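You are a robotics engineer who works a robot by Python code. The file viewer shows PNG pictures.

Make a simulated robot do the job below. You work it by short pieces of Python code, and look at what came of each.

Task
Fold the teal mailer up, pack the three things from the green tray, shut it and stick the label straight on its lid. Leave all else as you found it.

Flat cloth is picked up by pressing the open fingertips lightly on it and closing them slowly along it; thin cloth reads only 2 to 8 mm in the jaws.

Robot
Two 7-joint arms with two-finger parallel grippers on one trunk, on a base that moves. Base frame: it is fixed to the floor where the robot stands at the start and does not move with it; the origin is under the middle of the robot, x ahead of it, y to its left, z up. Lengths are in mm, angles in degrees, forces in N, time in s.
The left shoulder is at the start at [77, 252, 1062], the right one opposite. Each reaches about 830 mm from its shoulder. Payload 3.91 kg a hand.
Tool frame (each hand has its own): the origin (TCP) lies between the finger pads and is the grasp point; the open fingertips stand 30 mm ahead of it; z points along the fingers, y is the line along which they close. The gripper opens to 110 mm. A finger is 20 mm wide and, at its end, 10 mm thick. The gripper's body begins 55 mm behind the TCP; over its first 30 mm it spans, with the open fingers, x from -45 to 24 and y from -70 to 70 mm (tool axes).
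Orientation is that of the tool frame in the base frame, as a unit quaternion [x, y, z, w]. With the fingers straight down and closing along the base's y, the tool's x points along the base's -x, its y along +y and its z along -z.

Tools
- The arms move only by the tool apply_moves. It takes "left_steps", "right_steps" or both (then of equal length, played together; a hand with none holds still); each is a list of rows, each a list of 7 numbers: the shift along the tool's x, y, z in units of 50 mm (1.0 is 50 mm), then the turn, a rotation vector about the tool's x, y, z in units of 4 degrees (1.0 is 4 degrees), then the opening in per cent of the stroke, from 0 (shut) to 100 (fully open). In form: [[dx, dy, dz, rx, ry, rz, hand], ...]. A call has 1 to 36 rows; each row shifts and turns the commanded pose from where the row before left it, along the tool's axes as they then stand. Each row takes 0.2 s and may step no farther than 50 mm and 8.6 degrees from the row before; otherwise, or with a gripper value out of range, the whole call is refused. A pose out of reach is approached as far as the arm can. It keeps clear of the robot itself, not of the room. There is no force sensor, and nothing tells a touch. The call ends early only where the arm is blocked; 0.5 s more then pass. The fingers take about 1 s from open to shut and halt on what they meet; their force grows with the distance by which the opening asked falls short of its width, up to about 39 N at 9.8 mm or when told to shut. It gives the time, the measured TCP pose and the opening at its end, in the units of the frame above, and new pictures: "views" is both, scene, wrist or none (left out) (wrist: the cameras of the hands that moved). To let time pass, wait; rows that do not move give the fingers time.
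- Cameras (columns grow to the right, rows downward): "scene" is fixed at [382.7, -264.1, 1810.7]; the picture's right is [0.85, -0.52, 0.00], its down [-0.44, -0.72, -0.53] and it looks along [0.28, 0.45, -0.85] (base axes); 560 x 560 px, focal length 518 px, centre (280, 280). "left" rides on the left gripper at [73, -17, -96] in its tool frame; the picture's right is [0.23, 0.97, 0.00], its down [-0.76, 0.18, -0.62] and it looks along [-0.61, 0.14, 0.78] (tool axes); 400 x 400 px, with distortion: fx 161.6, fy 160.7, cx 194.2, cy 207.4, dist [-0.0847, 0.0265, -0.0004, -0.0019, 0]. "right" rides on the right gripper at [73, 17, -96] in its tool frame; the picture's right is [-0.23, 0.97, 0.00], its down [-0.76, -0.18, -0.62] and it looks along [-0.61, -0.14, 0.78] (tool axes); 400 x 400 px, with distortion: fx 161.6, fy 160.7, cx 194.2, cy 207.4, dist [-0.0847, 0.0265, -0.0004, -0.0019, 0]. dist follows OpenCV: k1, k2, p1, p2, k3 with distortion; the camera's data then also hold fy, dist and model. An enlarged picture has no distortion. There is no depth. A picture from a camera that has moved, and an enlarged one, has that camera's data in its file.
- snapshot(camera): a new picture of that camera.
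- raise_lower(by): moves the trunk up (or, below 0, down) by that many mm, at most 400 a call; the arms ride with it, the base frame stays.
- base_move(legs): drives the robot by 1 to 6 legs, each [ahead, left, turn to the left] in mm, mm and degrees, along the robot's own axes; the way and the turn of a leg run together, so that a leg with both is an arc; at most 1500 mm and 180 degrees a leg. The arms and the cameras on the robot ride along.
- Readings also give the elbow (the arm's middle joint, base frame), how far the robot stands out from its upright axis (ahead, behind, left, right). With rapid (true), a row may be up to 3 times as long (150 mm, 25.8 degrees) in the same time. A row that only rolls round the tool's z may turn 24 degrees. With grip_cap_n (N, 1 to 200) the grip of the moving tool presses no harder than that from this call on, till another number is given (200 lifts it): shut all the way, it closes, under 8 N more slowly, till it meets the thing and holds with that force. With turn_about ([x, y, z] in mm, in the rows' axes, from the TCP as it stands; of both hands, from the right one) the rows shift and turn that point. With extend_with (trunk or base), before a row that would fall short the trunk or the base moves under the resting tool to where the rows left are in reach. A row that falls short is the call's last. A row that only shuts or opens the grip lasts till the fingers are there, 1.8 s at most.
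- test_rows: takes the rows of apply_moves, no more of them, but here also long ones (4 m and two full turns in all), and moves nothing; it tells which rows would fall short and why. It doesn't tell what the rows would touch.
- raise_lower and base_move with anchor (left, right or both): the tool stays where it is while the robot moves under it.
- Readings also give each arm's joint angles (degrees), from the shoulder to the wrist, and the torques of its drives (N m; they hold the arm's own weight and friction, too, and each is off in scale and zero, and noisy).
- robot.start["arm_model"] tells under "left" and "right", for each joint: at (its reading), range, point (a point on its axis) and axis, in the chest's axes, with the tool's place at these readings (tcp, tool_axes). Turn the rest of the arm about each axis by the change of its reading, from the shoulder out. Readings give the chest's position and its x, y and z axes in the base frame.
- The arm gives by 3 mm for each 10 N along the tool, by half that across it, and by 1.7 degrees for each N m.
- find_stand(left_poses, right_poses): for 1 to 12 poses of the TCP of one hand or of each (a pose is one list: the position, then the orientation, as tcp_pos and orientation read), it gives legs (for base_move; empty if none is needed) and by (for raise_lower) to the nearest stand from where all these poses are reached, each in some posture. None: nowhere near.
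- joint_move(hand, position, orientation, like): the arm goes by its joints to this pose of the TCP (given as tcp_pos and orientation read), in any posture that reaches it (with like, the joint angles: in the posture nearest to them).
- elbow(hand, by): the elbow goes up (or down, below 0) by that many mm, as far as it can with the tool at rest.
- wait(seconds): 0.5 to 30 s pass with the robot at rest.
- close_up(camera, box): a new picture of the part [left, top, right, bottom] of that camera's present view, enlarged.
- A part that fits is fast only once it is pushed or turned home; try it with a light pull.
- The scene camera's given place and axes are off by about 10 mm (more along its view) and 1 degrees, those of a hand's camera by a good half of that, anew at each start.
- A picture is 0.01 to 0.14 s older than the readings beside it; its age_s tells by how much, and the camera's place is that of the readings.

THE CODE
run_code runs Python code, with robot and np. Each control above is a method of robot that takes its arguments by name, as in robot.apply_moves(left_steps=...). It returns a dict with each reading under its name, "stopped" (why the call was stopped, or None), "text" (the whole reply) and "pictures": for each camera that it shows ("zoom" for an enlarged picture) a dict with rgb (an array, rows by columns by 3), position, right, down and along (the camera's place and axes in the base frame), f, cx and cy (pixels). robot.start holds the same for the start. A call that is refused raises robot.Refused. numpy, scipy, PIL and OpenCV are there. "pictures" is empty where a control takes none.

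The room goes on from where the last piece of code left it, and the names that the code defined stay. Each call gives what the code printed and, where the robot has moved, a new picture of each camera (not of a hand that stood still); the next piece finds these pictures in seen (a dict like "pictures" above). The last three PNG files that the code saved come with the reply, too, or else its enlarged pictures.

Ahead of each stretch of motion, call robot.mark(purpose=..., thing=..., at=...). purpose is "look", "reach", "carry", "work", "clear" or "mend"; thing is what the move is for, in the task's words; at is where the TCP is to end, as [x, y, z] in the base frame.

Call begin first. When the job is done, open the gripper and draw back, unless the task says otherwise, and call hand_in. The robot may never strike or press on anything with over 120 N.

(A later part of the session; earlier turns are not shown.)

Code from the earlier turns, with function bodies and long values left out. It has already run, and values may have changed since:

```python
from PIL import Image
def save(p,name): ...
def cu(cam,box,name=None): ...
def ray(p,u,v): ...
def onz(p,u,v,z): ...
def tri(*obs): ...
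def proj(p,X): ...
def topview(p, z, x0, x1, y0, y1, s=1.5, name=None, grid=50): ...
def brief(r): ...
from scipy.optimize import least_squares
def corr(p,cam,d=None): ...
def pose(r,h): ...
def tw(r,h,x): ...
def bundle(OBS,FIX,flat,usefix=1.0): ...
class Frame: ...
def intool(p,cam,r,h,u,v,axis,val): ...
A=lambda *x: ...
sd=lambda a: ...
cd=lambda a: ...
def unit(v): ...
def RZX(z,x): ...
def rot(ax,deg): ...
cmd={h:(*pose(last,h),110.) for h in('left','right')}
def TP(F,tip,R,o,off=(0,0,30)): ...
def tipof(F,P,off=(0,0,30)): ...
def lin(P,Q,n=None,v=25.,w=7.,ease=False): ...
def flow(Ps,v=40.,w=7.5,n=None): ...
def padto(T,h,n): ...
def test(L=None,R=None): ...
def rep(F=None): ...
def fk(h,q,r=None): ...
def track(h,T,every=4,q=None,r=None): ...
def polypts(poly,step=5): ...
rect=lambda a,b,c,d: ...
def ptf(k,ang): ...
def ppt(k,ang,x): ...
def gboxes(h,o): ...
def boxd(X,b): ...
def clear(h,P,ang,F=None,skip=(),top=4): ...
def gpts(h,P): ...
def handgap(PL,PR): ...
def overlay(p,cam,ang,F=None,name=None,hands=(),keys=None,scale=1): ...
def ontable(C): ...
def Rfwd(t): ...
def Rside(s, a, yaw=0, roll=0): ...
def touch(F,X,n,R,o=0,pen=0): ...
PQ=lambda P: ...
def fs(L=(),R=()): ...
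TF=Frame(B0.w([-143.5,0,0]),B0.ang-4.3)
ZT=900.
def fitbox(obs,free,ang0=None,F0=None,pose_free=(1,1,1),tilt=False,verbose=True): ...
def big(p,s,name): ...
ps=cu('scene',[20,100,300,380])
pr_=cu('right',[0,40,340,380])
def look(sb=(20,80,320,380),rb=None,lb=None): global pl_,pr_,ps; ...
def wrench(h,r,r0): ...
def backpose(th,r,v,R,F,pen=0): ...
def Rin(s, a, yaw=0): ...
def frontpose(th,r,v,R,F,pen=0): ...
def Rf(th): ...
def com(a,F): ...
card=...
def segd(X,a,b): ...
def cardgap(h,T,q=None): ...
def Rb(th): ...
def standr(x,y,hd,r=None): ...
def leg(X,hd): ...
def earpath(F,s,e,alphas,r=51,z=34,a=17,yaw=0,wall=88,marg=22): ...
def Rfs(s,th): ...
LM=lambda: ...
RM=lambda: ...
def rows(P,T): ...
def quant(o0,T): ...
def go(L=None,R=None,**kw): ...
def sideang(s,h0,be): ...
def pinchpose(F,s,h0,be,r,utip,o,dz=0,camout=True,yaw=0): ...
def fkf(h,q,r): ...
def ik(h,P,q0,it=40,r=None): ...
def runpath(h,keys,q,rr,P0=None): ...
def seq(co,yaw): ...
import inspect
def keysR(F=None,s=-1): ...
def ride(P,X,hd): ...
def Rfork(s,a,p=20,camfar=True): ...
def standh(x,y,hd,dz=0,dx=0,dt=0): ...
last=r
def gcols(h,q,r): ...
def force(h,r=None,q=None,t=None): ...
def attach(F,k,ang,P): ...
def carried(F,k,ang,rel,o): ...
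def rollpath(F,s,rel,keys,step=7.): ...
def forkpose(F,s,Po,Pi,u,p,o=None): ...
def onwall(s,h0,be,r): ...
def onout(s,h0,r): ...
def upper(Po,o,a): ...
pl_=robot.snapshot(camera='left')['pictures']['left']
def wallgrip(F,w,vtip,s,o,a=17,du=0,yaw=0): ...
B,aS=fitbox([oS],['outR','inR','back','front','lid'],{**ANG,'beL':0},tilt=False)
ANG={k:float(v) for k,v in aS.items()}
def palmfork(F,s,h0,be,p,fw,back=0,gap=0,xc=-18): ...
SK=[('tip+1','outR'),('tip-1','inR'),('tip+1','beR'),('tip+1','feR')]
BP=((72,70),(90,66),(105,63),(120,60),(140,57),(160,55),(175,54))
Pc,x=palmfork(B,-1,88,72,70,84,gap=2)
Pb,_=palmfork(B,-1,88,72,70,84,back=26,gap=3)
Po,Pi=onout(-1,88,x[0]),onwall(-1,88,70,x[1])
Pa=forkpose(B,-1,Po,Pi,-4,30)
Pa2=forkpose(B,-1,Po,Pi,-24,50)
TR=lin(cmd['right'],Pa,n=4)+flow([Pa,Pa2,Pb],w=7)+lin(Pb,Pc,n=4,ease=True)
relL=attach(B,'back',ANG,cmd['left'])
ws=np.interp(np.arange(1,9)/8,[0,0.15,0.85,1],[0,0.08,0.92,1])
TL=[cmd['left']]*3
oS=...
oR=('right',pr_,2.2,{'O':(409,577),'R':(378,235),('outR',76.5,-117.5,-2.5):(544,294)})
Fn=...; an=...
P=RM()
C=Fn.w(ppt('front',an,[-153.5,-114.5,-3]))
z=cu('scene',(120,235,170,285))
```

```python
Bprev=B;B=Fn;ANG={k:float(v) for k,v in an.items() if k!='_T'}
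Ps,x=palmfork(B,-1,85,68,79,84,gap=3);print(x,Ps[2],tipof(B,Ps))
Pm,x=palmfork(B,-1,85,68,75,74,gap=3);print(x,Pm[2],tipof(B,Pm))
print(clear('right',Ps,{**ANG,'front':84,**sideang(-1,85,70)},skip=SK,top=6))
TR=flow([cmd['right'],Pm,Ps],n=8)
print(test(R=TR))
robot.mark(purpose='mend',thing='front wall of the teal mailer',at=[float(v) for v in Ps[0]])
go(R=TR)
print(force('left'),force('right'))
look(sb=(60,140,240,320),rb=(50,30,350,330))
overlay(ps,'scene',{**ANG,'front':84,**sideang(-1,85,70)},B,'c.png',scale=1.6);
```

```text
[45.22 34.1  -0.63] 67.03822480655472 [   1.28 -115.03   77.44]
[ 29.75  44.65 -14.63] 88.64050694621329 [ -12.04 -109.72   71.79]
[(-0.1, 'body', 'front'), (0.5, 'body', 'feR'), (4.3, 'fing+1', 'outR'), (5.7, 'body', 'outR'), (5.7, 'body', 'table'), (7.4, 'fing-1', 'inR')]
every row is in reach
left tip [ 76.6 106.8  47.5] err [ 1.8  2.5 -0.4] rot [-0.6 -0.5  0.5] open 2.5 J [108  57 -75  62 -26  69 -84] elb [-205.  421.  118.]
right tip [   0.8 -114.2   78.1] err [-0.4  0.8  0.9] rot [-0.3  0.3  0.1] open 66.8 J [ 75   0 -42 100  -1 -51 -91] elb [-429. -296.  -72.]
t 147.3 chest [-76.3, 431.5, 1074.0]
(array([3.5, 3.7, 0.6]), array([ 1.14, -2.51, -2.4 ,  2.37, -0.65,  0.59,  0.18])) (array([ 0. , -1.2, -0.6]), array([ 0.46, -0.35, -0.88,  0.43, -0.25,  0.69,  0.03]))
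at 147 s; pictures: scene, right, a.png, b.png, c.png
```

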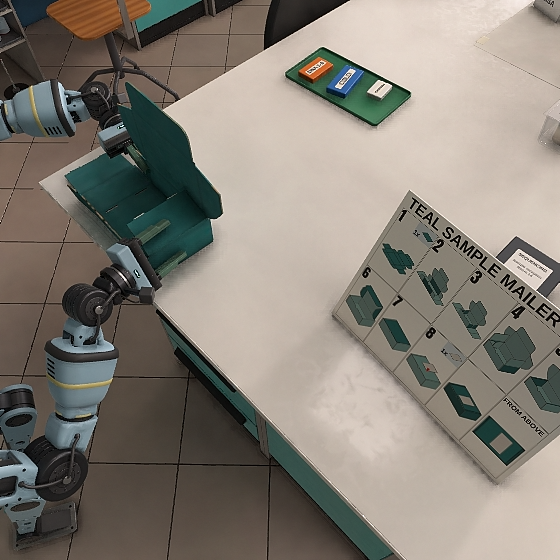

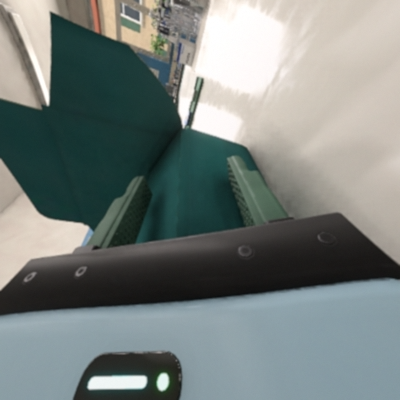

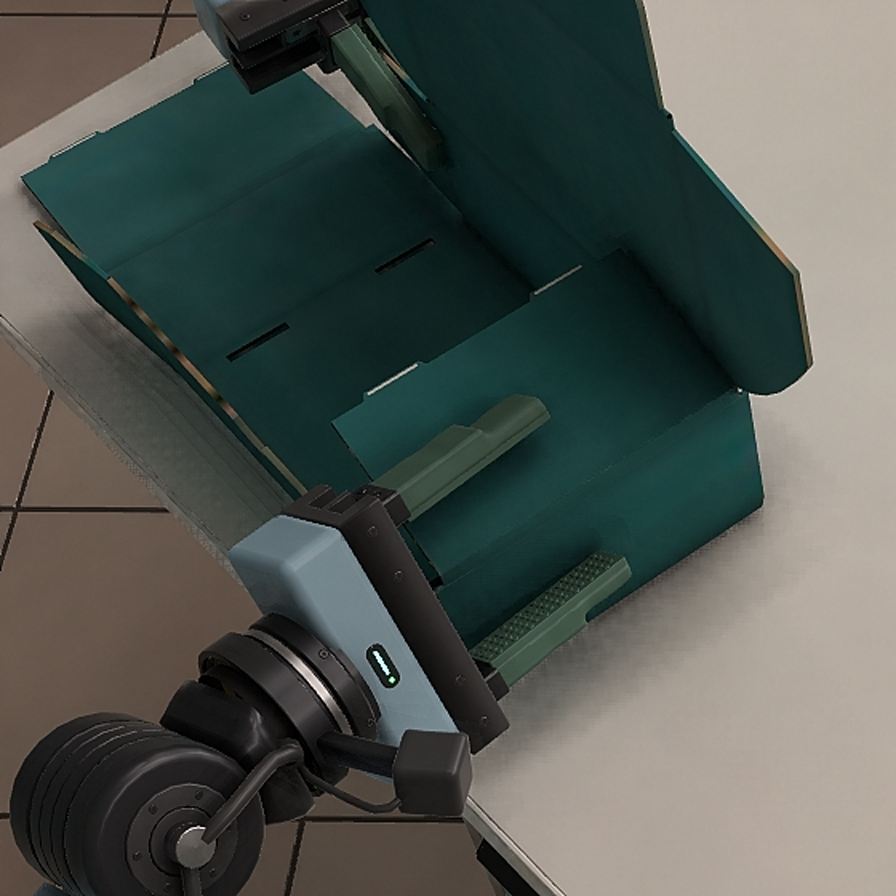

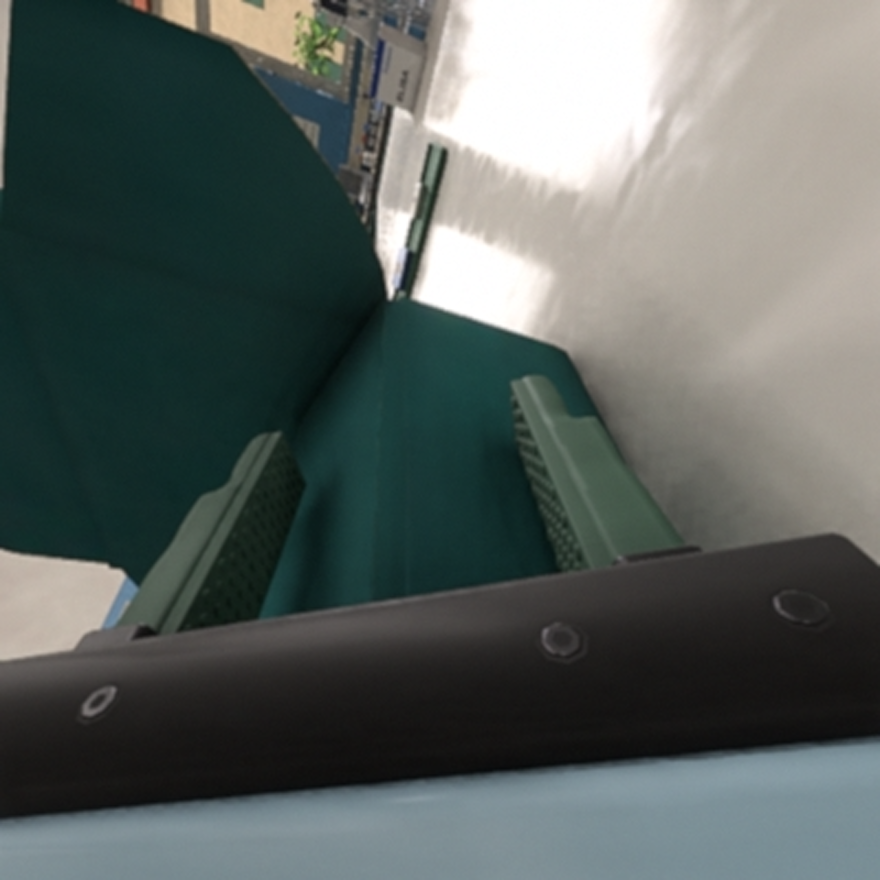

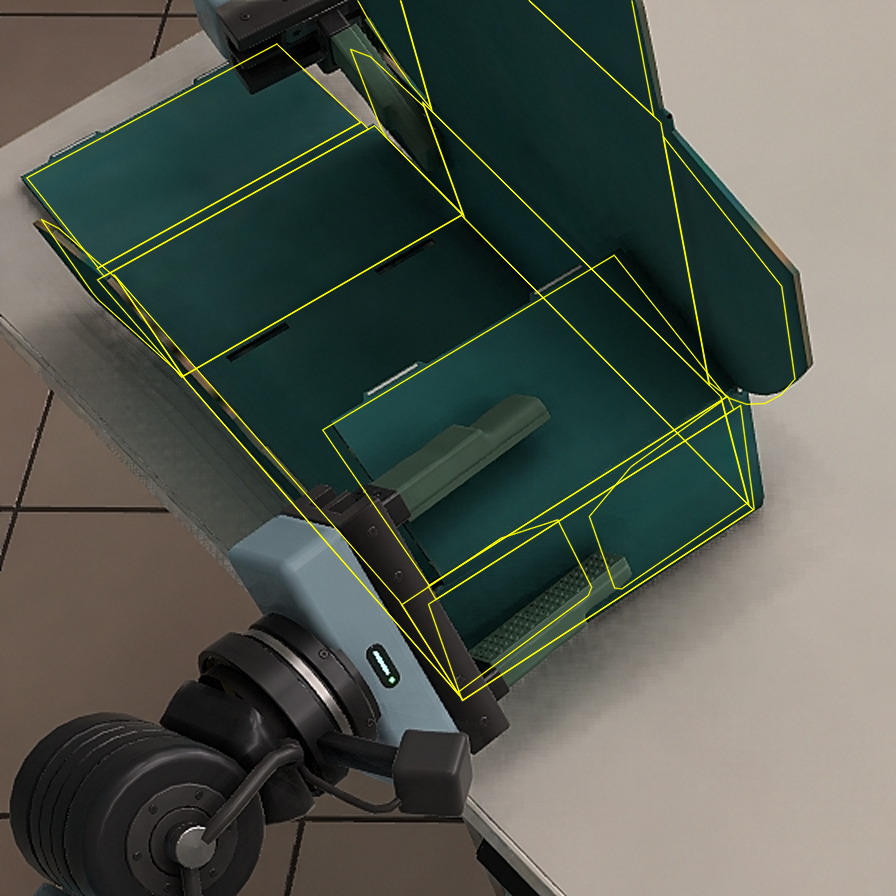

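```python
oS=('scene',ps,1.6,{'G':(332,423),'G2':(624,250),('outR',76.5,-117.5,-2.5):(764,505),'J':(36,224),'H':(22,177),'TR':(666,115),'D':(405,256),'C':(258,342),'Q':(796,272),'I2':(373,125)})
oR=('right',pr_,2.2,{'R':(402,297),('outR',76.5,-117.5,-2.5):(566,350)})
B,an=fitbox([oS,oR],['outR','inR','back','front','lid'],{**ANG,'front':83,**sideang(-1,86,72)});ANG={k:float(v) for k,v in an.items()}
P=RM();C=B.w(ppt('front',an,[-153.5,-114.5,-3]));print(P[1].inv().apply(C-P[0]))
KP=[palmfork(B,-1,h0,be,p,fw)[0] for h0,be,p,fw in((86,76,76,83),(87,92,71,84),(88,110,66,84),(88,128,61,84))]
print([(tipof(B,P).round(),round(P[2])) for P in KP])
TR=flow([cmd['right']]+KP,n=11)
print(test(R=TR))
robot.mark(purpose='work',thing='right side wall of the teal mailer',at=[float(v) for v in KP[-1][0]])
go(R=TR)
print(force('left'),force('right'))
look(sb=(60,140,240,320),rb=(50,30,350,330),lb=(150,50,350,250))
```

```text
s G 0.5; s G2 2.2; s ('outR', 76.5, -117.5, -2.5) 1.5; s J 0.8; s H 1.2; s TR 0.8; s D 0.4; s C 0.8; s Q 0.5; s I2 1.4; r R 2.0; r ('outR', 76.5, -117.5, -2.5) 1.9; 
frame in TF [115.3  22.6   0. ] yaw -2.05 dz,pitch,roll [-0.  0.  0.] {'back': 83.3, 'front': 80.1, 'lid': 10.0, 'flR': 0.0, 'flL': 0.7, 'beL': 0.0, 'beR': 90.0, 'outR': 85.3, 'outL': 0.4, 'feL': -5.2, 'feR': 90.0, 'spR': 36.0, 'inR': 32.2}
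[-16.66   4.44 -54.6 ]
[(array([  -0., -112.,   73.]), 64), (array([   1., -107.,   68.]), 61), (array([  -1., -104.,   61.]), 55), (array([  -3., -103.,   53.]), 47)]
every row is in reach
left tip [ 74.6 105.1  49. ] err [1.4 1.8 1.3] rot [-0.2 -0.5  0.2] open 2.5 J [109  57 -75  62 -26  69 -84] elb [-198.  419.  118.]
right tip [  -2.7 -103.    53.4] err [-0.1 -0.1  0.7] rot [ 0.2 -0.1  0.2] open 47.0 J [  93    7  -55   95   25  -64 -116] elb [-398. -344.   12.]
t 150.0 chest [-76.4, 431.5, 1073.7]
(array([3.9, 1.9, 1.4]), array([ 0.76, -1.52, -3.02,  2.09, -0.96,  0.57,  0.29])) (array([1.9, 0.5, 1.7]), array([-1.02,  0.79, -1.29, -0.02, -0.16,  0.1 , -0.01]))
at 150 s; pictures: scene, right, a.png, b.png, c.png
```

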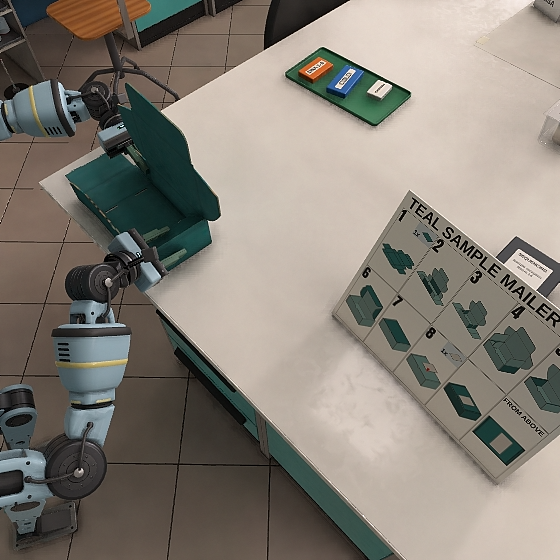

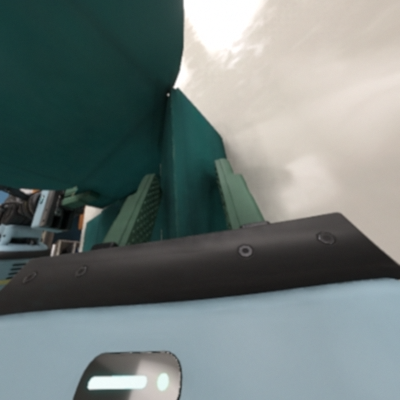

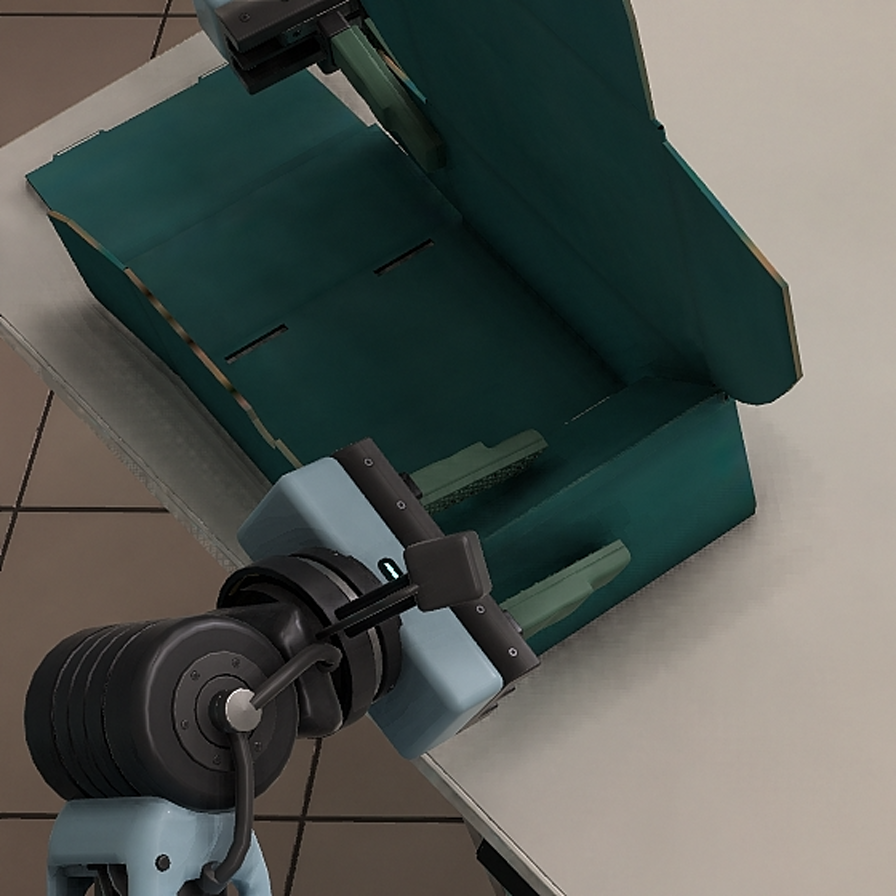

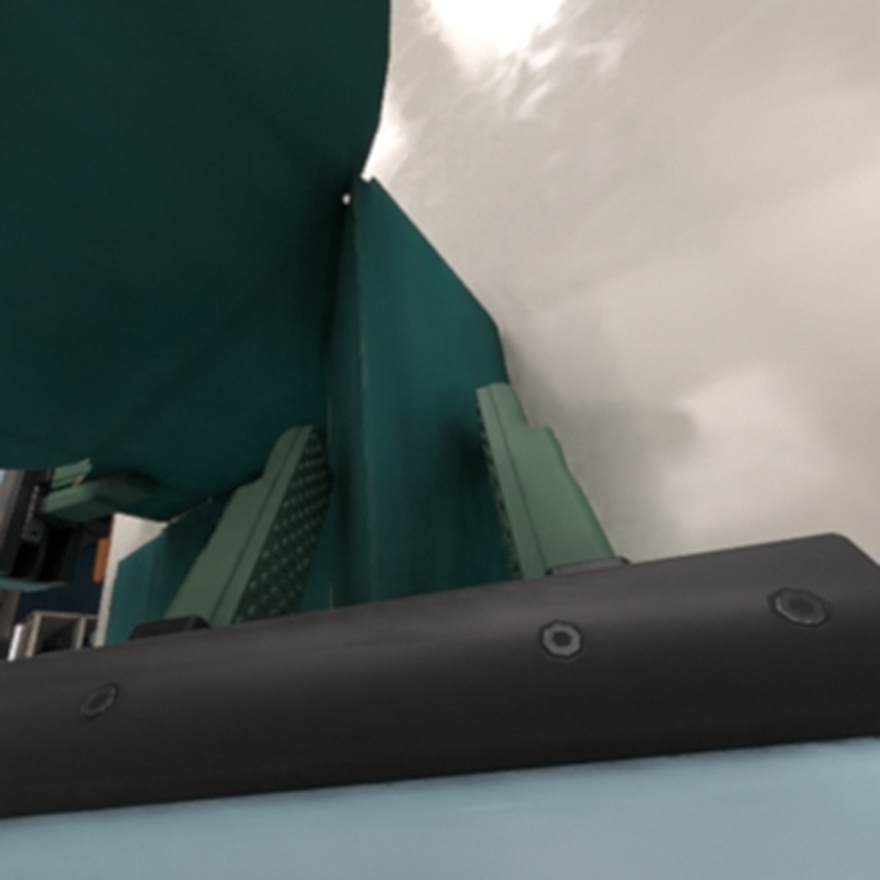

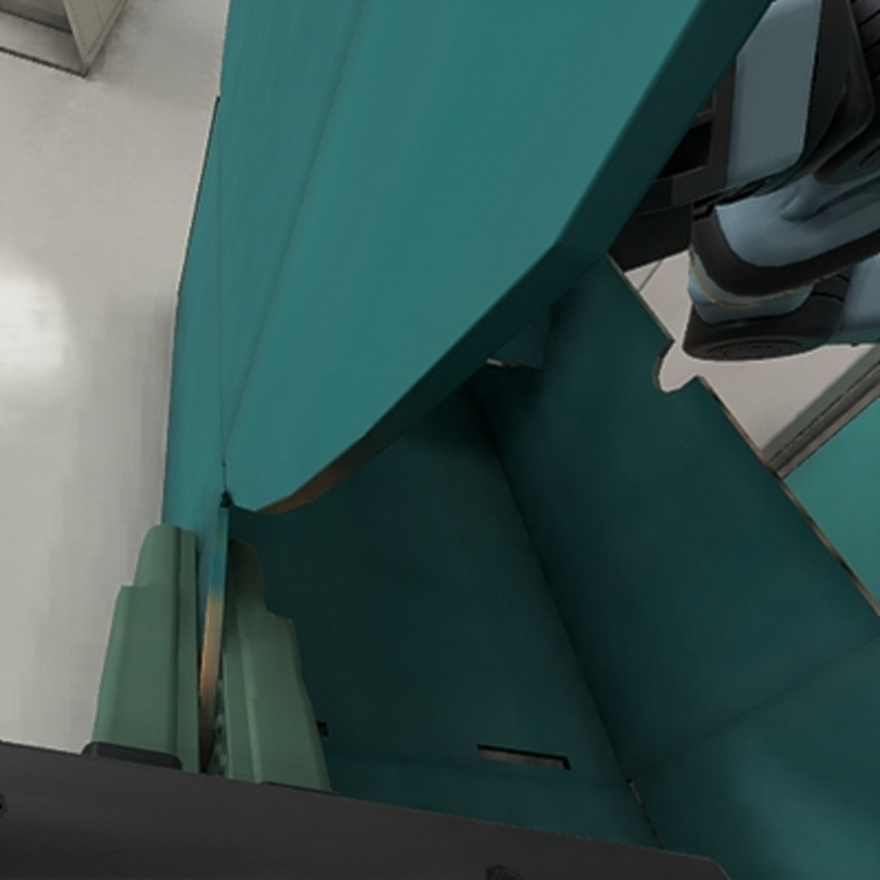

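```python
oS=('scene',ps,1.6,{('outR',76.5,-117.5,-2.5):(756,513),'J':(48,212),'FL':(126,268),'H':(27,177),'TR':(658,122),'D':(404,257),'C':(256,343),'Q':(786,287),'I2':(375,124),'R':(736,400)})
oR=('right',pr_,2.2,{'R':(372,180),('outR',76.5,-117.5,-2.5):(498,327)})
B,an=fitbox([oS,oR],['outR','back','front'],{**ANG,'lid':0,'back':89,'front':88,**sideang(-1,88,128)});ANG={k:float(v) for k,v in an.items()}
P=RM();C=B.w(ppt('front',an,[-153.5,-114.5,-3]));print(P[1].inv().apply(C-P[0]),tipof(B,P))
KP=[palmfork(B,-1,h0,be,p,fw)[0] for h0,be,p,fw in((89,145,57,87),(89.5,160,54,87),(90,173,52,87))]
Pq=forkpose(B,-1,(119,31),(109.5,31),tipof(B,KP[-1])[0]-10*cd(52),52,o=0)
print([(tipof(B,P).round(),round(P[2])) for P in KP+[Pq]])
TR=flow([cmd['right']]+KP,n=8)+lin(KP[-1],Pq,n=3)+[Pq,Pq]
print(test(R=TR))
robot.mark(purpose='work',thing='right side wall of the teal mailer',at=[float(v) for v in Pq[0]])
go(R=TR)
print(force('left'),force('right'))
look(sb=(100,180,220,300),rb=(100,30,300,230),lb=(200,80,340,220))
```

```text
s ('outR', 76.5, -117.5, -2.5) 0.8; s J 0.9; s FL 0.4; s H 0.6; s TR 1.4; s D 0.8; s C 0.5; s Q 1.8; s I2 0.3; s R 1.7; r R 2.4; r ('outR', 76.5, -117.5, -2.5) 1.7; 
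frame in TF [111.4  22.3   0. ] yaw -3.28 dz,pitch,roll [-0. -0.  0.] {'back': 89.4, 'front': 87.5, 'lid': 0.0, 'flR': 0.0, 'flL': 0.7, 'beL': 0.0, 'beR': 90.0, 'outR': 88.1, 'outL': 0.4, 'feL': -5.2, 'feR': 90.0, 'spR': 64.0, 'inR': 64.0}
[-19.54  -1.34 -55.85] [   3.37 -102.51   53.44]
[(array([  -0., -105.,   46.]), 36), (array([  -2., -108.,   41.]), 26), (array([  -3., -112.,   38.]), 15), (array([  -3., -114.,   39.]), 0)]
every row is in reach
left tip [ 75.8 106.1  48.5] err [1.1 0.7 0.7] rot [-0.3 -0.5 -0.1] open 2.5 J [109  57 -75  62 -26  69 -84] elb [-203.  415.  118.]
right tip [  -2.6 -114.    40.8] err [0.8 0.5 1.8] rot [-0.1 -0.4 -0.5] open 8.8 J [ 104    4  -65   89   28  -80 -128] elb [-355. -338.   69.]
t 152.8 chest [-76.8, 431.5, 1073.7]
(array([1.1, 1.6, 1.7]), array([ 0.03, -0.98, -2.  ,  0.89, -0.58,  0.09,  0.17])) (array([-2. , -0.1,  3.2]), array([-1.11,  0.52, -1.91, -0.87,  0.04, -0.16, -0.1 ]))
at 153 s; pictures: scene, right, a.png, b.png, c.png
```

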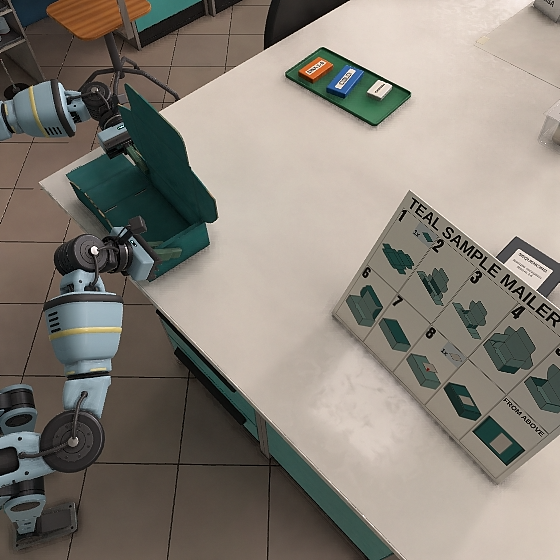

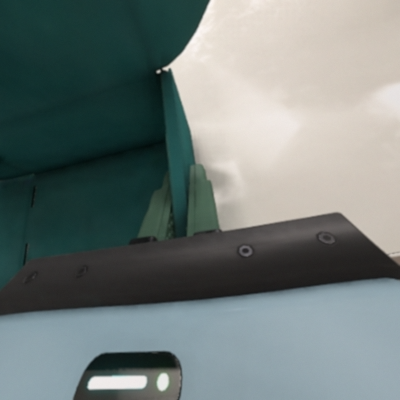

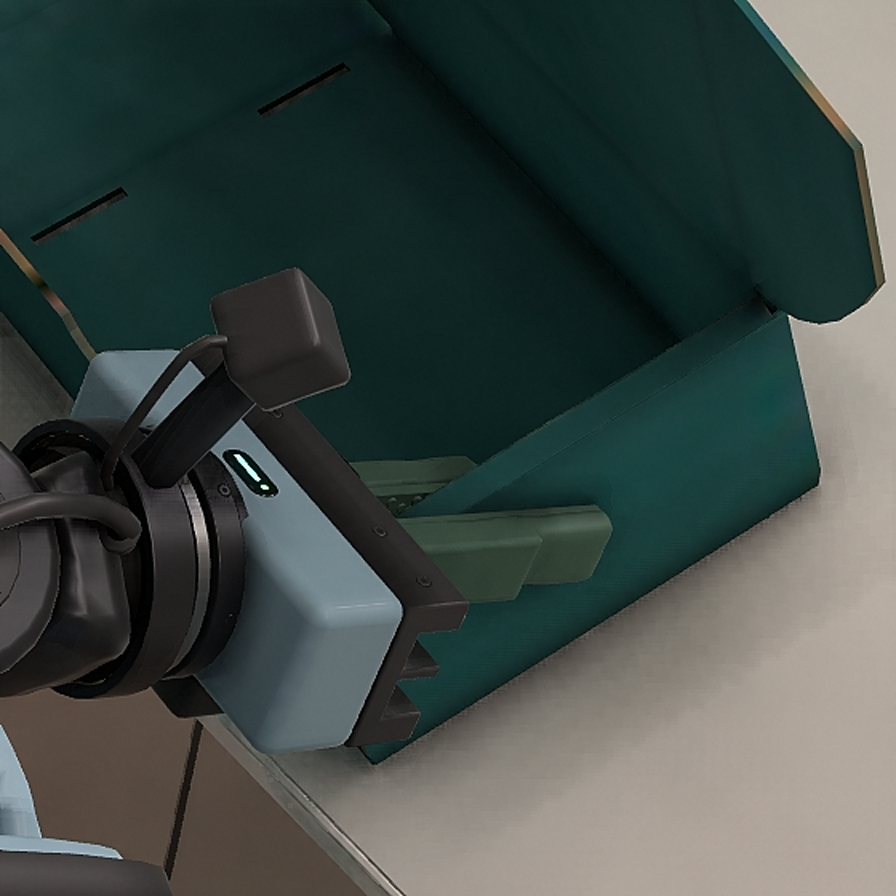

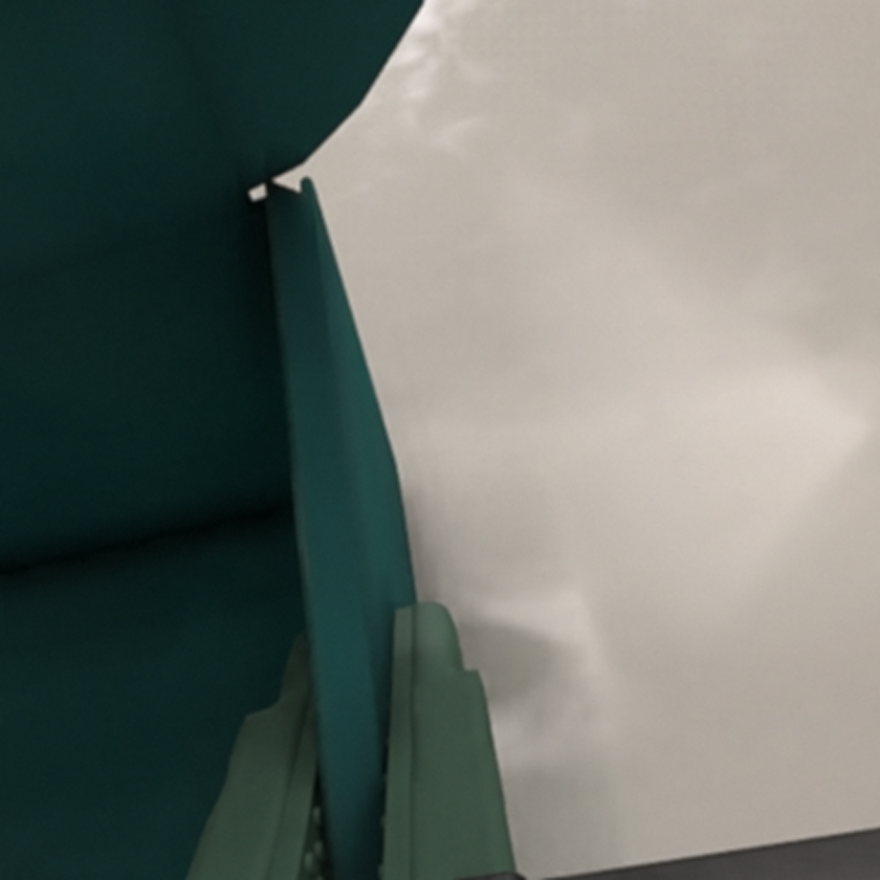

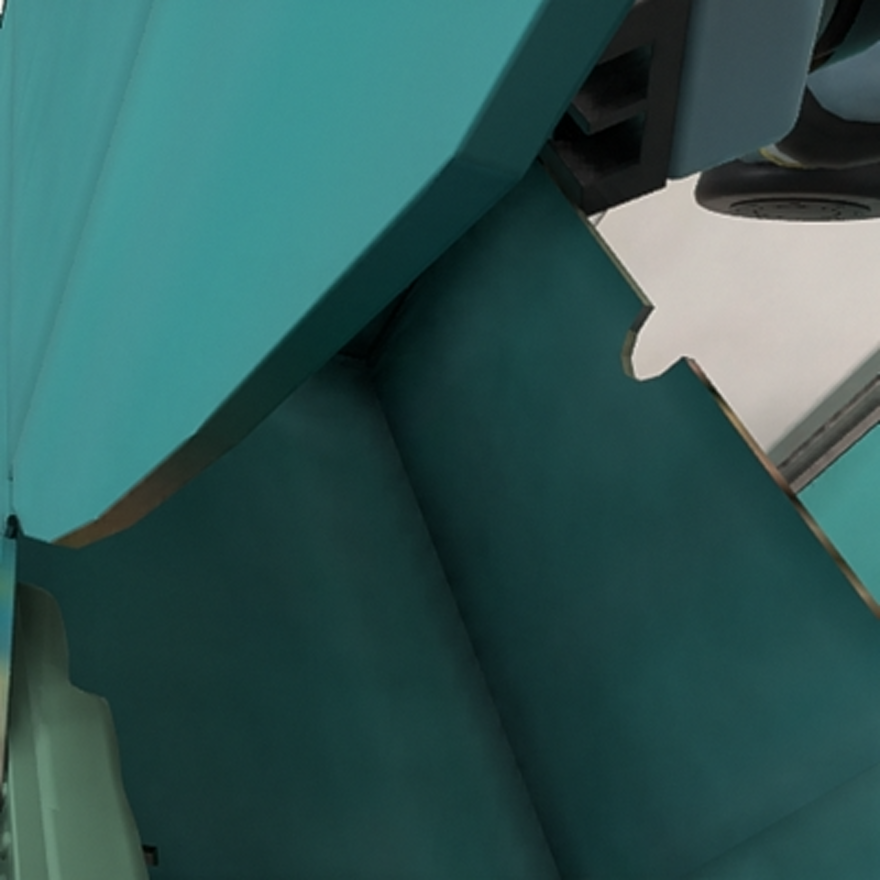

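```python
print(last['text'])
z=cu('left',(250,110,310,170));a=np.asarray(z['rgb']).astype(float);Image.fromarray(np.clip((a/255)**0.55*330,0,255).astype(np.uint8)).resize((800,800)).save('a.png')
z=cu('scene',(190,205,230,245));a=np.asarray(z['rgb']).astype(float);Image.fromarray(np.clip((a/255)**0.6*300,0,255).astype(np.uint8)).resize((800,800)).save('b.png')
```

```text
clock: 152.8
left_tcp_pos: [559.2, 666.7, 960.0]
left_orientation: [0.599, -0.532, 0.448, 0.396]
left_opening: 2.5
left_joint angles: [108.6, 56.8, -75.1, 62.2, -25.7, 69.0, -84.1]
left_joint torques: [16.35, 1.77, 5.44, 1.87, 0.44, 0.02, 0.17]
left_elbow: [235.8, 895.3, 1020.8]
right_tcp_pos: [499.4, 404.1, 962.1]
right_orientation: [0.894, 0.073, 0.44, -0.035]
right_opening: 8.8
right_joint angles: [104.4, 4.2, -65.1, 89.3, 27.7, -80.5, -127.7]
right_joint torques: [16.36, -1.41, 5.35, 1.72, -0.08, 0.19, -0.1]
right_elbow: [214.0, 127.2, 971.7]
right joints allow a turn about the tool's z of: [130.0, -100.0]
trunk travel left (down, up): [-324.0, 190.0]
robot x, y, heading: [-133.3, 442.3, -10.4]
stands out: [682.0, 312.0, 599.0, 321.0]
chest position: [-76.8, 431.5, 1073.7]
chest axes: [[0.832, -0.1531, -0.5332], [0.181, 0.9835, 0.0001], [0.5244, -0.0966, 0.846]]
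at 153 s; pictures: a.png, b.png
```

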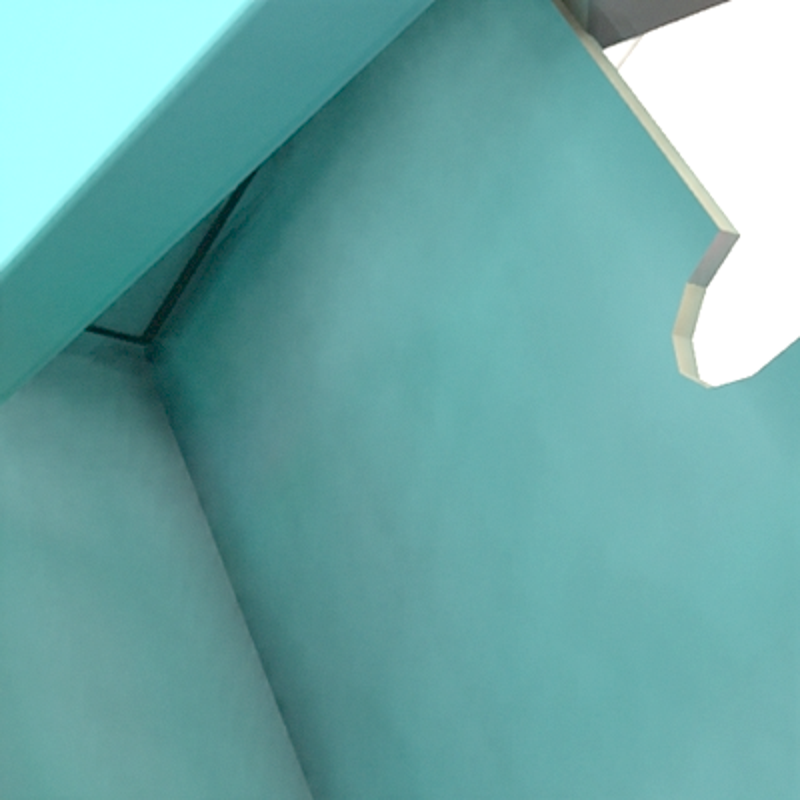

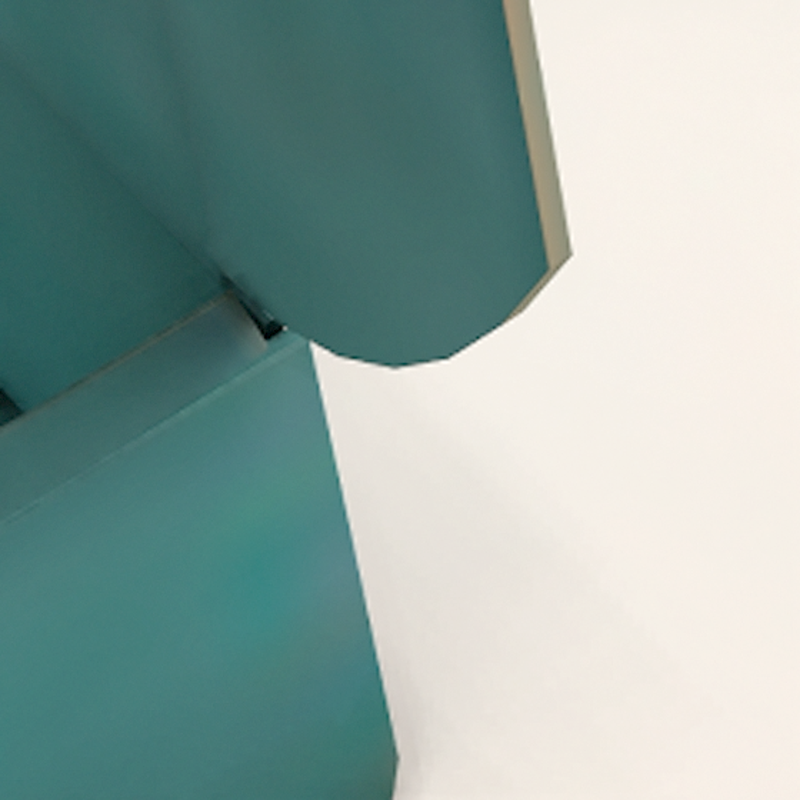

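```python
pt=cu('scene',(280,30,420,170));big(pt,1.7,'a.png')
plb=cu('scene',(470,210,560,300));big(plb,1.6,'b.png')
p0=robot.snapshot(camera='scene')['pictures']['scene']
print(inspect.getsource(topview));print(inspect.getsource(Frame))
topview(TF.cam(corr(p0,'scene')),0,-100,1300,-1100,450,0.65,'c.png',100)
print(TF.c,TF.ang)
```

```text
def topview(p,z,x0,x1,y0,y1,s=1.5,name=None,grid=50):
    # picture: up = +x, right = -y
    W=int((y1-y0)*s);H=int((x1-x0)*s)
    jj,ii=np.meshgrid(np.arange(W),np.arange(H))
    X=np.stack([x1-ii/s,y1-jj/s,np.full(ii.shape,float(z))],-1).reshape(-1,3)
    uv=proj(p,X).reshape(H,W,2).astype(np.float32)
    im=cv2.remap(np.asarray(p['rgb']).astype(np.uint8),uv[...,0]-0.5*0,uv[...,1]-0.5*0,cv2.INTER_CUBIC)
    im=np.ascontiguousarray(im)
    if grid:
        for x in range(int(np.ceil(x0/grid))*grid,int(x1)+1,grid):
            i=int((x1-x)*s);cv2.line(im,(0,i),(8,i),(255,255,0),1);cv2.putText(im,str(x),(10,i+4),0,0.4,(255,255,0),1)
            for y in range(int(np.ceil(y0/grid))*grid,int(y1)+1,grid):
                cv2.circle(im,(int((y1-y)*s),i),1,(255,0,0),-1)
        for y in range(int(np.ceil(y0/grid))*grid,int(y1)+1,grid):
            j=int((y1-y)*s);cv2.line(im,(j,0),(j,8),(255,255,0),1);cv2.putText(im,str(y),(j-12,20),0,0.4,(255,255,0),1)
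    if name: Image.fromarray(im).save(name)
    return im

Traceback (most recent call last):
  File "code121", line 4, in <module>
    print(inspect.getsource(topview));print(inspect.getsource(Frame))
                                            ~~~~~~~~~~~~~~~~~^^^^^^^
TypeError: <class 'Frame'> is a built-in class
at 153 s; pictures: a.png, b.png
```

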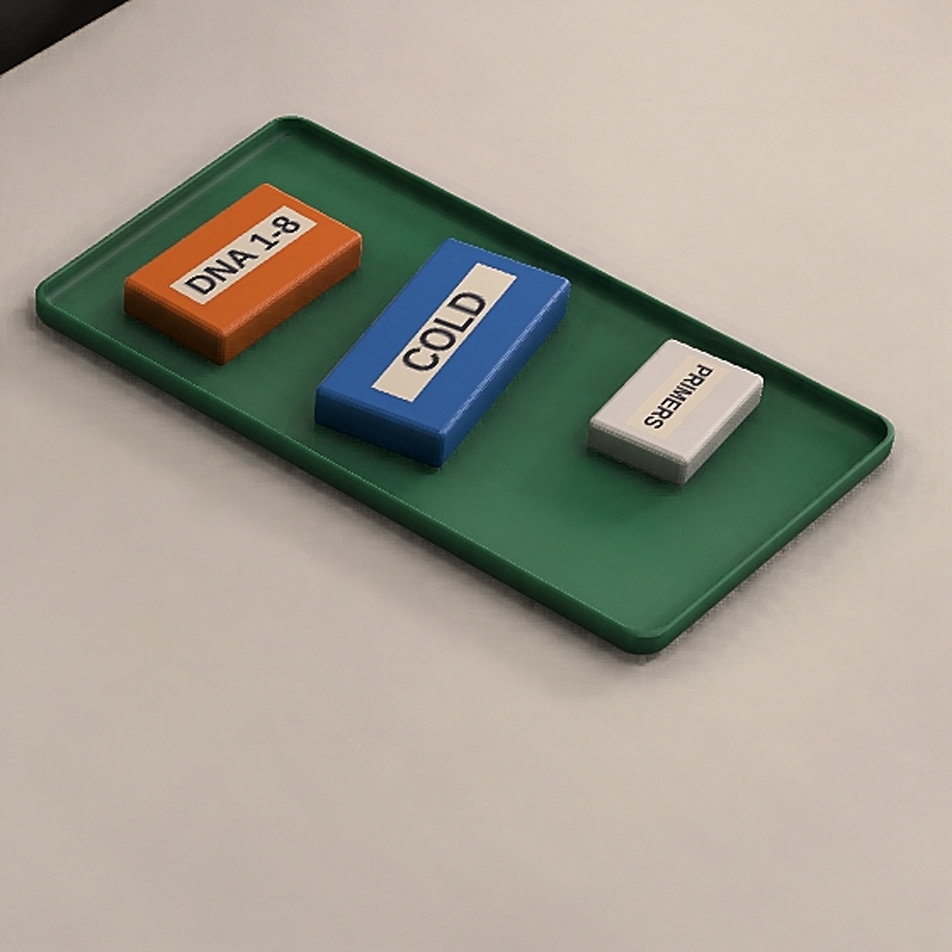

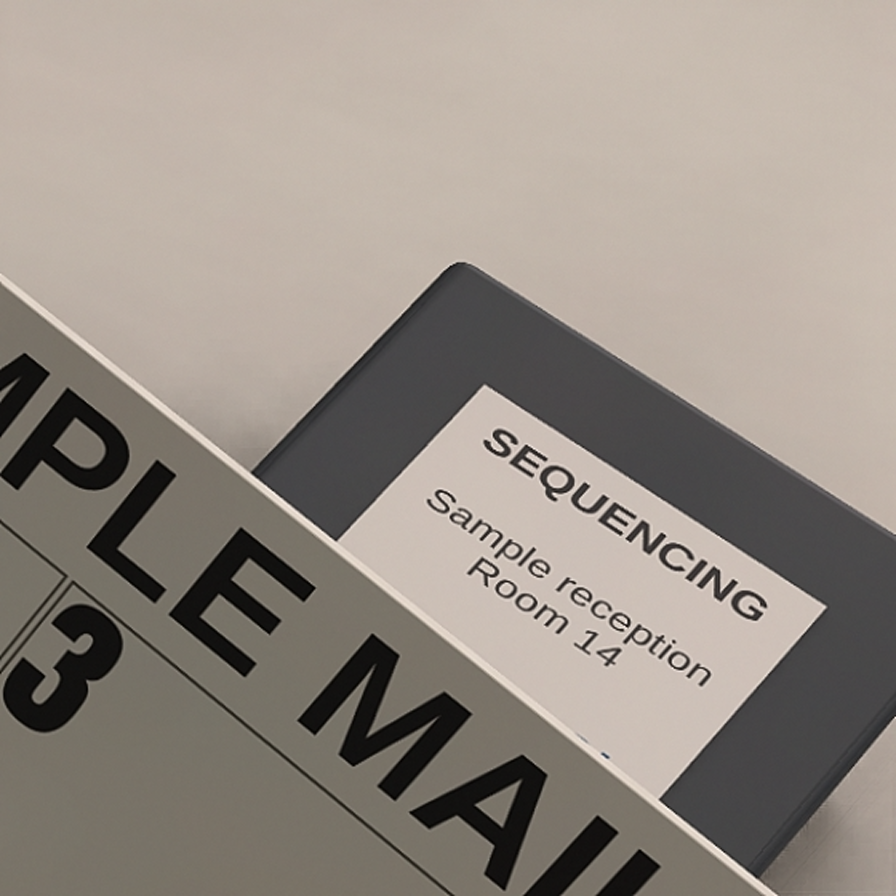

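```python
print(TF.c,TF.ang)
topview(TF.cam(corr(p0,'scene')),0,-100,1300,-1100,450,0.65,'c.png',100)
q=corr(pt,'scene')
def pz(q,uv,s,z): return TF.l(onz(q,uv[0]/s,uv[1]/s,z))
for n,pts,(top,bot) in (('DNA',[(267,183),(362,235),(222,338),(123,284)],((222,338),(222,364))),('COLD',[(451,238),(571,281),(443,437),(316,393)],((443,437),(438,466))),('PRIM',[(669,339),(764,372),(686,460),(588,424)],((686,460),(681,485)))):
    b=pz(q,bot,1.7,ZT+3)
    hs=np.arange(5,45,0.5);h=hs[np.argmin([np.linalg.norm((pz(q,top,1.7,ZT+3+h)-b)[:2]) for h in hs])]
    X=np.array([pz(q,p,1.7,ZT+3+h) for p in pts]);print(n,h,X.mean(0).round(1),np.linalg.norm(X-np.roll(X,1,0),axis=1).round(1),np.degrees(np.arctan2(*(X[0]-X[3]+X[1]-X[2])[1::-1])).round(1))
print('tray',[pz(q,p,1.7,ZT+15).round() for p in((285,112),(900,425),(650,640),(28,290))])
q=corr(plb,'scene')
for z in(10,30,50,80): X=[pz(q,p,1.6,ZT+z) for p in((483,385),(826,606),(660,802),(337,540))];print(z,np.round(X).tolist(),np.linalg.norm(X[0]-X[1]).round(1))
print(TF.l(card).round()[[0,len(card)//2,-1]])
```

```text
[402.55 473.8  903.  ] 13.064768214267513
DNA 12.0 [776.2 157.8  12. ] [91.1 52.3 89.8 53.1] 3.9
COLD 13.5 [796.4  64.4  13.5] [116.2  55.3 114.   56. ] 15.0
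PRIM 12.0 [833.7 -25.2  12. ] [64.5 41.6 65.  42.6] 11.3
tray [array([862., 216.,  12.]), array([883., -98.,  12.]), array([ 718., -110.,   12.]), array([699., 206.,  12.])]
10 [[639.0, -578.0, 7.0], [640.0, -659.0, 7.0], [573.0, -661.0, 7.0], [582.0, -579.0, 7.0]] 81.1
30 [[621.0, -581.0, 27.0], [622.0, -660.0, 27.0], [556.0, -662.0, 27.0], [565.0, -582.0, 27.0]] 79.3
50 [[603.0, -584.0, 47.0], [604.0, -661.0, 47.0], [540.0, -663.0, 47.0], [548.0, -585.0, 47.0]] 77.5
80 [[576.0, -588.0, 77.0], [577.0, -663.0, 77.0], [515.0, -665.0, 77.0], [523.0, -589.0, 77.0]] 74.8
[[ 239. -410.   -3.]
 [ 303. -547.  128.]
 [ 368. -671.  260.]]
at 153 s; pictures: c.png
```

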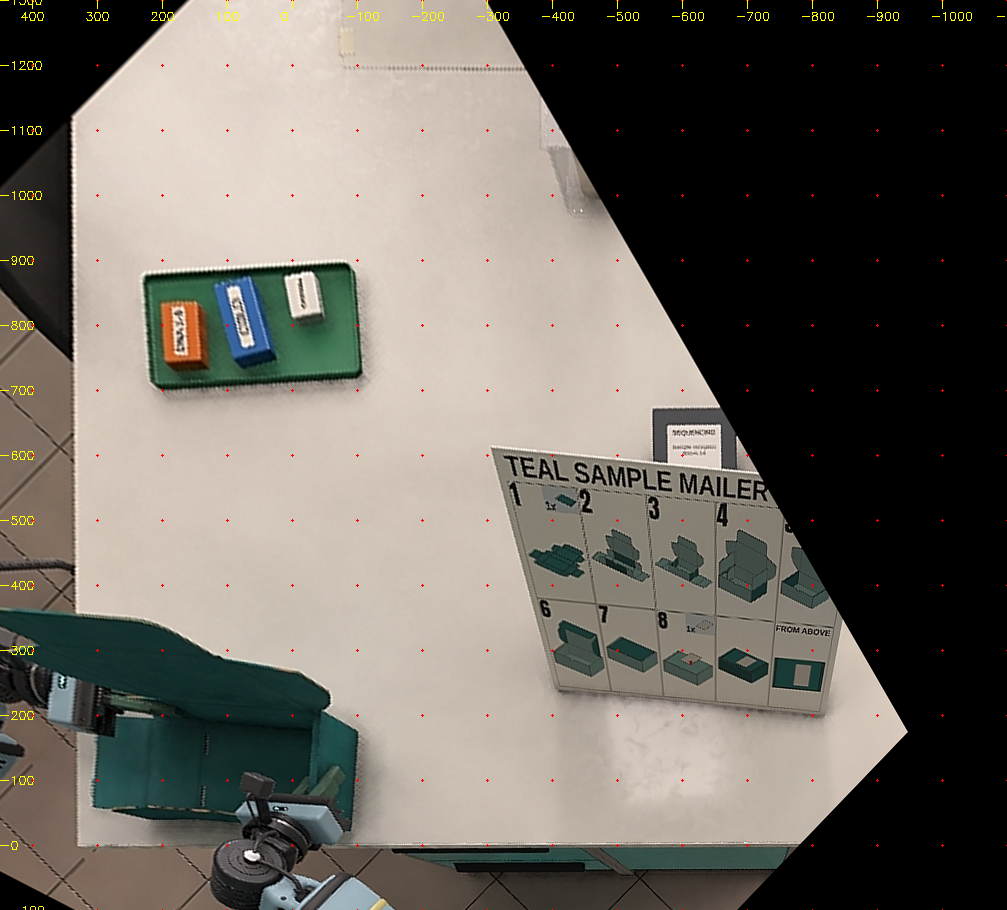

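```python
ps=cu('scene',(60,140,240,320));big(ps,1.6,'a.png')
ANG.update(sideang(-1,90,180));ANG.update(front=88,back=89)
def poke(F,X,n,R,o,side,pen=0):
    """the finger on the tool's side toward `side` (a direction in F) touches the plane through X, pushing along n"""
    n=A(n);k=np.sign(R.apply([0,1,0])@A(side));C=R.apply(np.array([[x,y*k,0] for x in(-10,10) for y in(-5,5)]))
    c=A(X)-n*((C@n).max()-pen);return TP(F,c-R.apply([0,k*(o/2+5),0]),R,o)
def earpoke(F,s,e,al,o,side,r=50,z=40,a=17,yaw=0,wall=89):
    uw=e*(76+z/np.tan(np.radians(wall)));d=A(-e*sd(al),s*cd(al),0);n=A(-e*cd(al),-s*sd(al),0)
    return poke(F,A(uw,s*114.5,z)+d*r-n*1.5,n,Rside(s,a,yaw),o,side)
E1=[];AL1=[0,12,25,40,55,70,85,100,115,130,145,157,167]
for al in AL1: E1.append(earpoke(B,1,1,al,np.interp(al,[0,40],[12,32]),(1,0,0),r=np.interp(al,[0,25],[30,50]),z=np.interp(al,[0,25],[46,42]),yaw=np.interp(al,[85,157],[0,12])))
for P,al in zip(E1,AL1): print(al,tipof(B,P).round(),clear('left',P,{**ANG,'beL':al},top=3))
E2=[];AL2=[-14,0,15,30,45,60,75,90,105,120,135,148,158,167]
for al in AL2: E2.append(earpoke(B,1,-1,al,0,(1,0,0) if al<90 else(-1,0,0),z=42,yaw=np.interp(al,[90,157],[0,-8])))
for P,al in zip(E2,AL2): print(al,tipof(B,P).round(),clear('left',P,{**ANG,'beL':82,'feL':max(al,-5)},top=3),handgap(P,RM())[0])
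overlay(ps,'scene',ANG,B,'b.png',scale=1.6);
```

```text
0 [ 72. 145.  46.] [(-0.3, 'fing-1', 'beL'), (-0.3, 'tip-1', 'beL'), (8.9, 'tip+1', 'beL')]
12 [ 61. 155.  44.] [(0.3, 'tip-1', 'beL'), (5.2, 'fing-1', 'beL'), (8.0, 'fing+1', 'beL')]
25 [ 45. 163.  42.] [(-0.1, 'tip-1', 'beL'), (10.8, 'fing-1', 'beL'), (12.3, 'tip+1', 'beL')]
40 [ 29. 157.  42.] [(0.2, 'tip-1', 'beL'), (16.1, 'tip+1', 'beL'), (16.4, 'fing-1', 'beL')]
55 [ 19. 149.  42.] [(1.1, 'tip-1', 'beL'), (13.9, 'tip+1', 'beL'), (15.3, 'body2', 'inL')]
70 [ 11. 137.  42.] [(0.4, 'tip-1', 'beL'), (13.1, 'tip+1', 'beL'), (15.3, 'body2', 'inL')]
85 [  6. 124.  42.] [(0.0, 'tip-1', 'beL'), (13.8, 'tip+1', 'beL'), (15.4, 'body2', 'inL')]
100 [  6. 110.  42.] [(0.2, 'tip-1', 'beL'), (15.5, 'body2', 'inL'), (15.7, 'tip+1', 'beL')]
115 [ 8. 97. 42.] [(0.7, 'tip-1', 'beL'), (11.8, 'body', 'feL'), (15.6, 'body2', 'inL')]
130 [13. 85. 42.] [(1.2, 'tip-1', 'beL'), (11.4, 'body', 'feL'), (15.7, 'body2', 'inL')]
145 [22. 74. 42.] [(0.6, 'tip-1', 'beL'), (13.3, 'body', 'feL'), (14.7, 'body', 'flL')]
157 [30. 67. 42.] [(0.2, 'tip-1', 'beL'), (10.4, 'body', 'flL'), (11.2, 'fing-1', 'beL')]
167 [38. 63. 42.] [(0.3, 'tip-1', 'beL'), (6.7, 'body', 'flL'), (6.9, 'fing-1', 'beL')]
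-14 [-101.  161.   42.] [(-0.1, 'fing-1', 'feL'), (4.9, 'tip-1', 'feL'), (14.9, 'fing+1', 'feL')] 201.7
0 [-88. 165.  42.] [(-1.3, 'tip-1', 'feL'), (0.4, 'fing-1', 'feL'), (8.6, 'tip+1', 'feL')] 204.8
15 [-76. 165.  42.] [(-0.7, 'tip-1', 'feL'), (2.8, 'fing-1', 'feL'), (8.8, 'tip+1', 'feL')] 205.2
30 [-63. 161.  42.] [(0.0, 'tip-1', 'feL'), (7.9, 'tip+1', 'feL'), (8.3, 'fing-1', 'feL')] 202.9
45 [-51. 155.  42.] [(1.0, 'tip-1', 'feL'), (6.6, 'tip+1', 'feL'), (14.0, 'fing-1', 'feL')] 197.7
60 [-42. 145.  42.] [(0.3, 'tip-1', 'feL'), (4.9, 'tip+1', 'feL'), (15.3, 'body2', 'inL')] 189.5
75 [-35. 133.  42.] [(0.2, 'tip-1', 'feL'), (2.8, 'tip+1', 'feL'), (15.4, 'body2', 'inL')] 178.8
90 [-22. 119.  42.] [(0.3, 'tip-1', 'feL'), (0.4, 'tip+1', 'feL'), (15.5, 'body2', 'inL')] 168.5
105 [-22. 107.  42.] [(1.3, 'tip+1', 'feL'), (3.1, 'tip-1', 'feL'), (11.9, 'fing-1', 'beL')] 157.1
120 [-25.  95.  42.] [(1.8, 'tip+1', 'feL'), (5.4, 'tip-1', 'feL'), (12.8, 'fing-1', 'beL')] 145.3
135 [-31.  84.  42.] [(1.6, 'tip+1', 'feL'), (7.5, 'tip-1', 'feL'), (15.7, 'body2', 'inL')] 133.4
148 [-39.  75.  42.] [(1.4, 'tip+1', 'feL'), (9.0, 'tip-1', 'feL'), (13.6, 'fing+1', 'feL')] 123.8
158 [-46.  70.  42.] [(1.4, 'tip+1', 'feL'), (9.9, 'fing+1', 'feL'), (9.9, 'tip-1', 'feL')] 117.3
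167 [-54.  67.  42.] [(1.3, 'tip+1', 'feL'), (6.0, 'fing+1', 'feL'), (10.6, 'tip-1', 'feL')] 112.3
at 153 s; pictures: a.png, b.png
```

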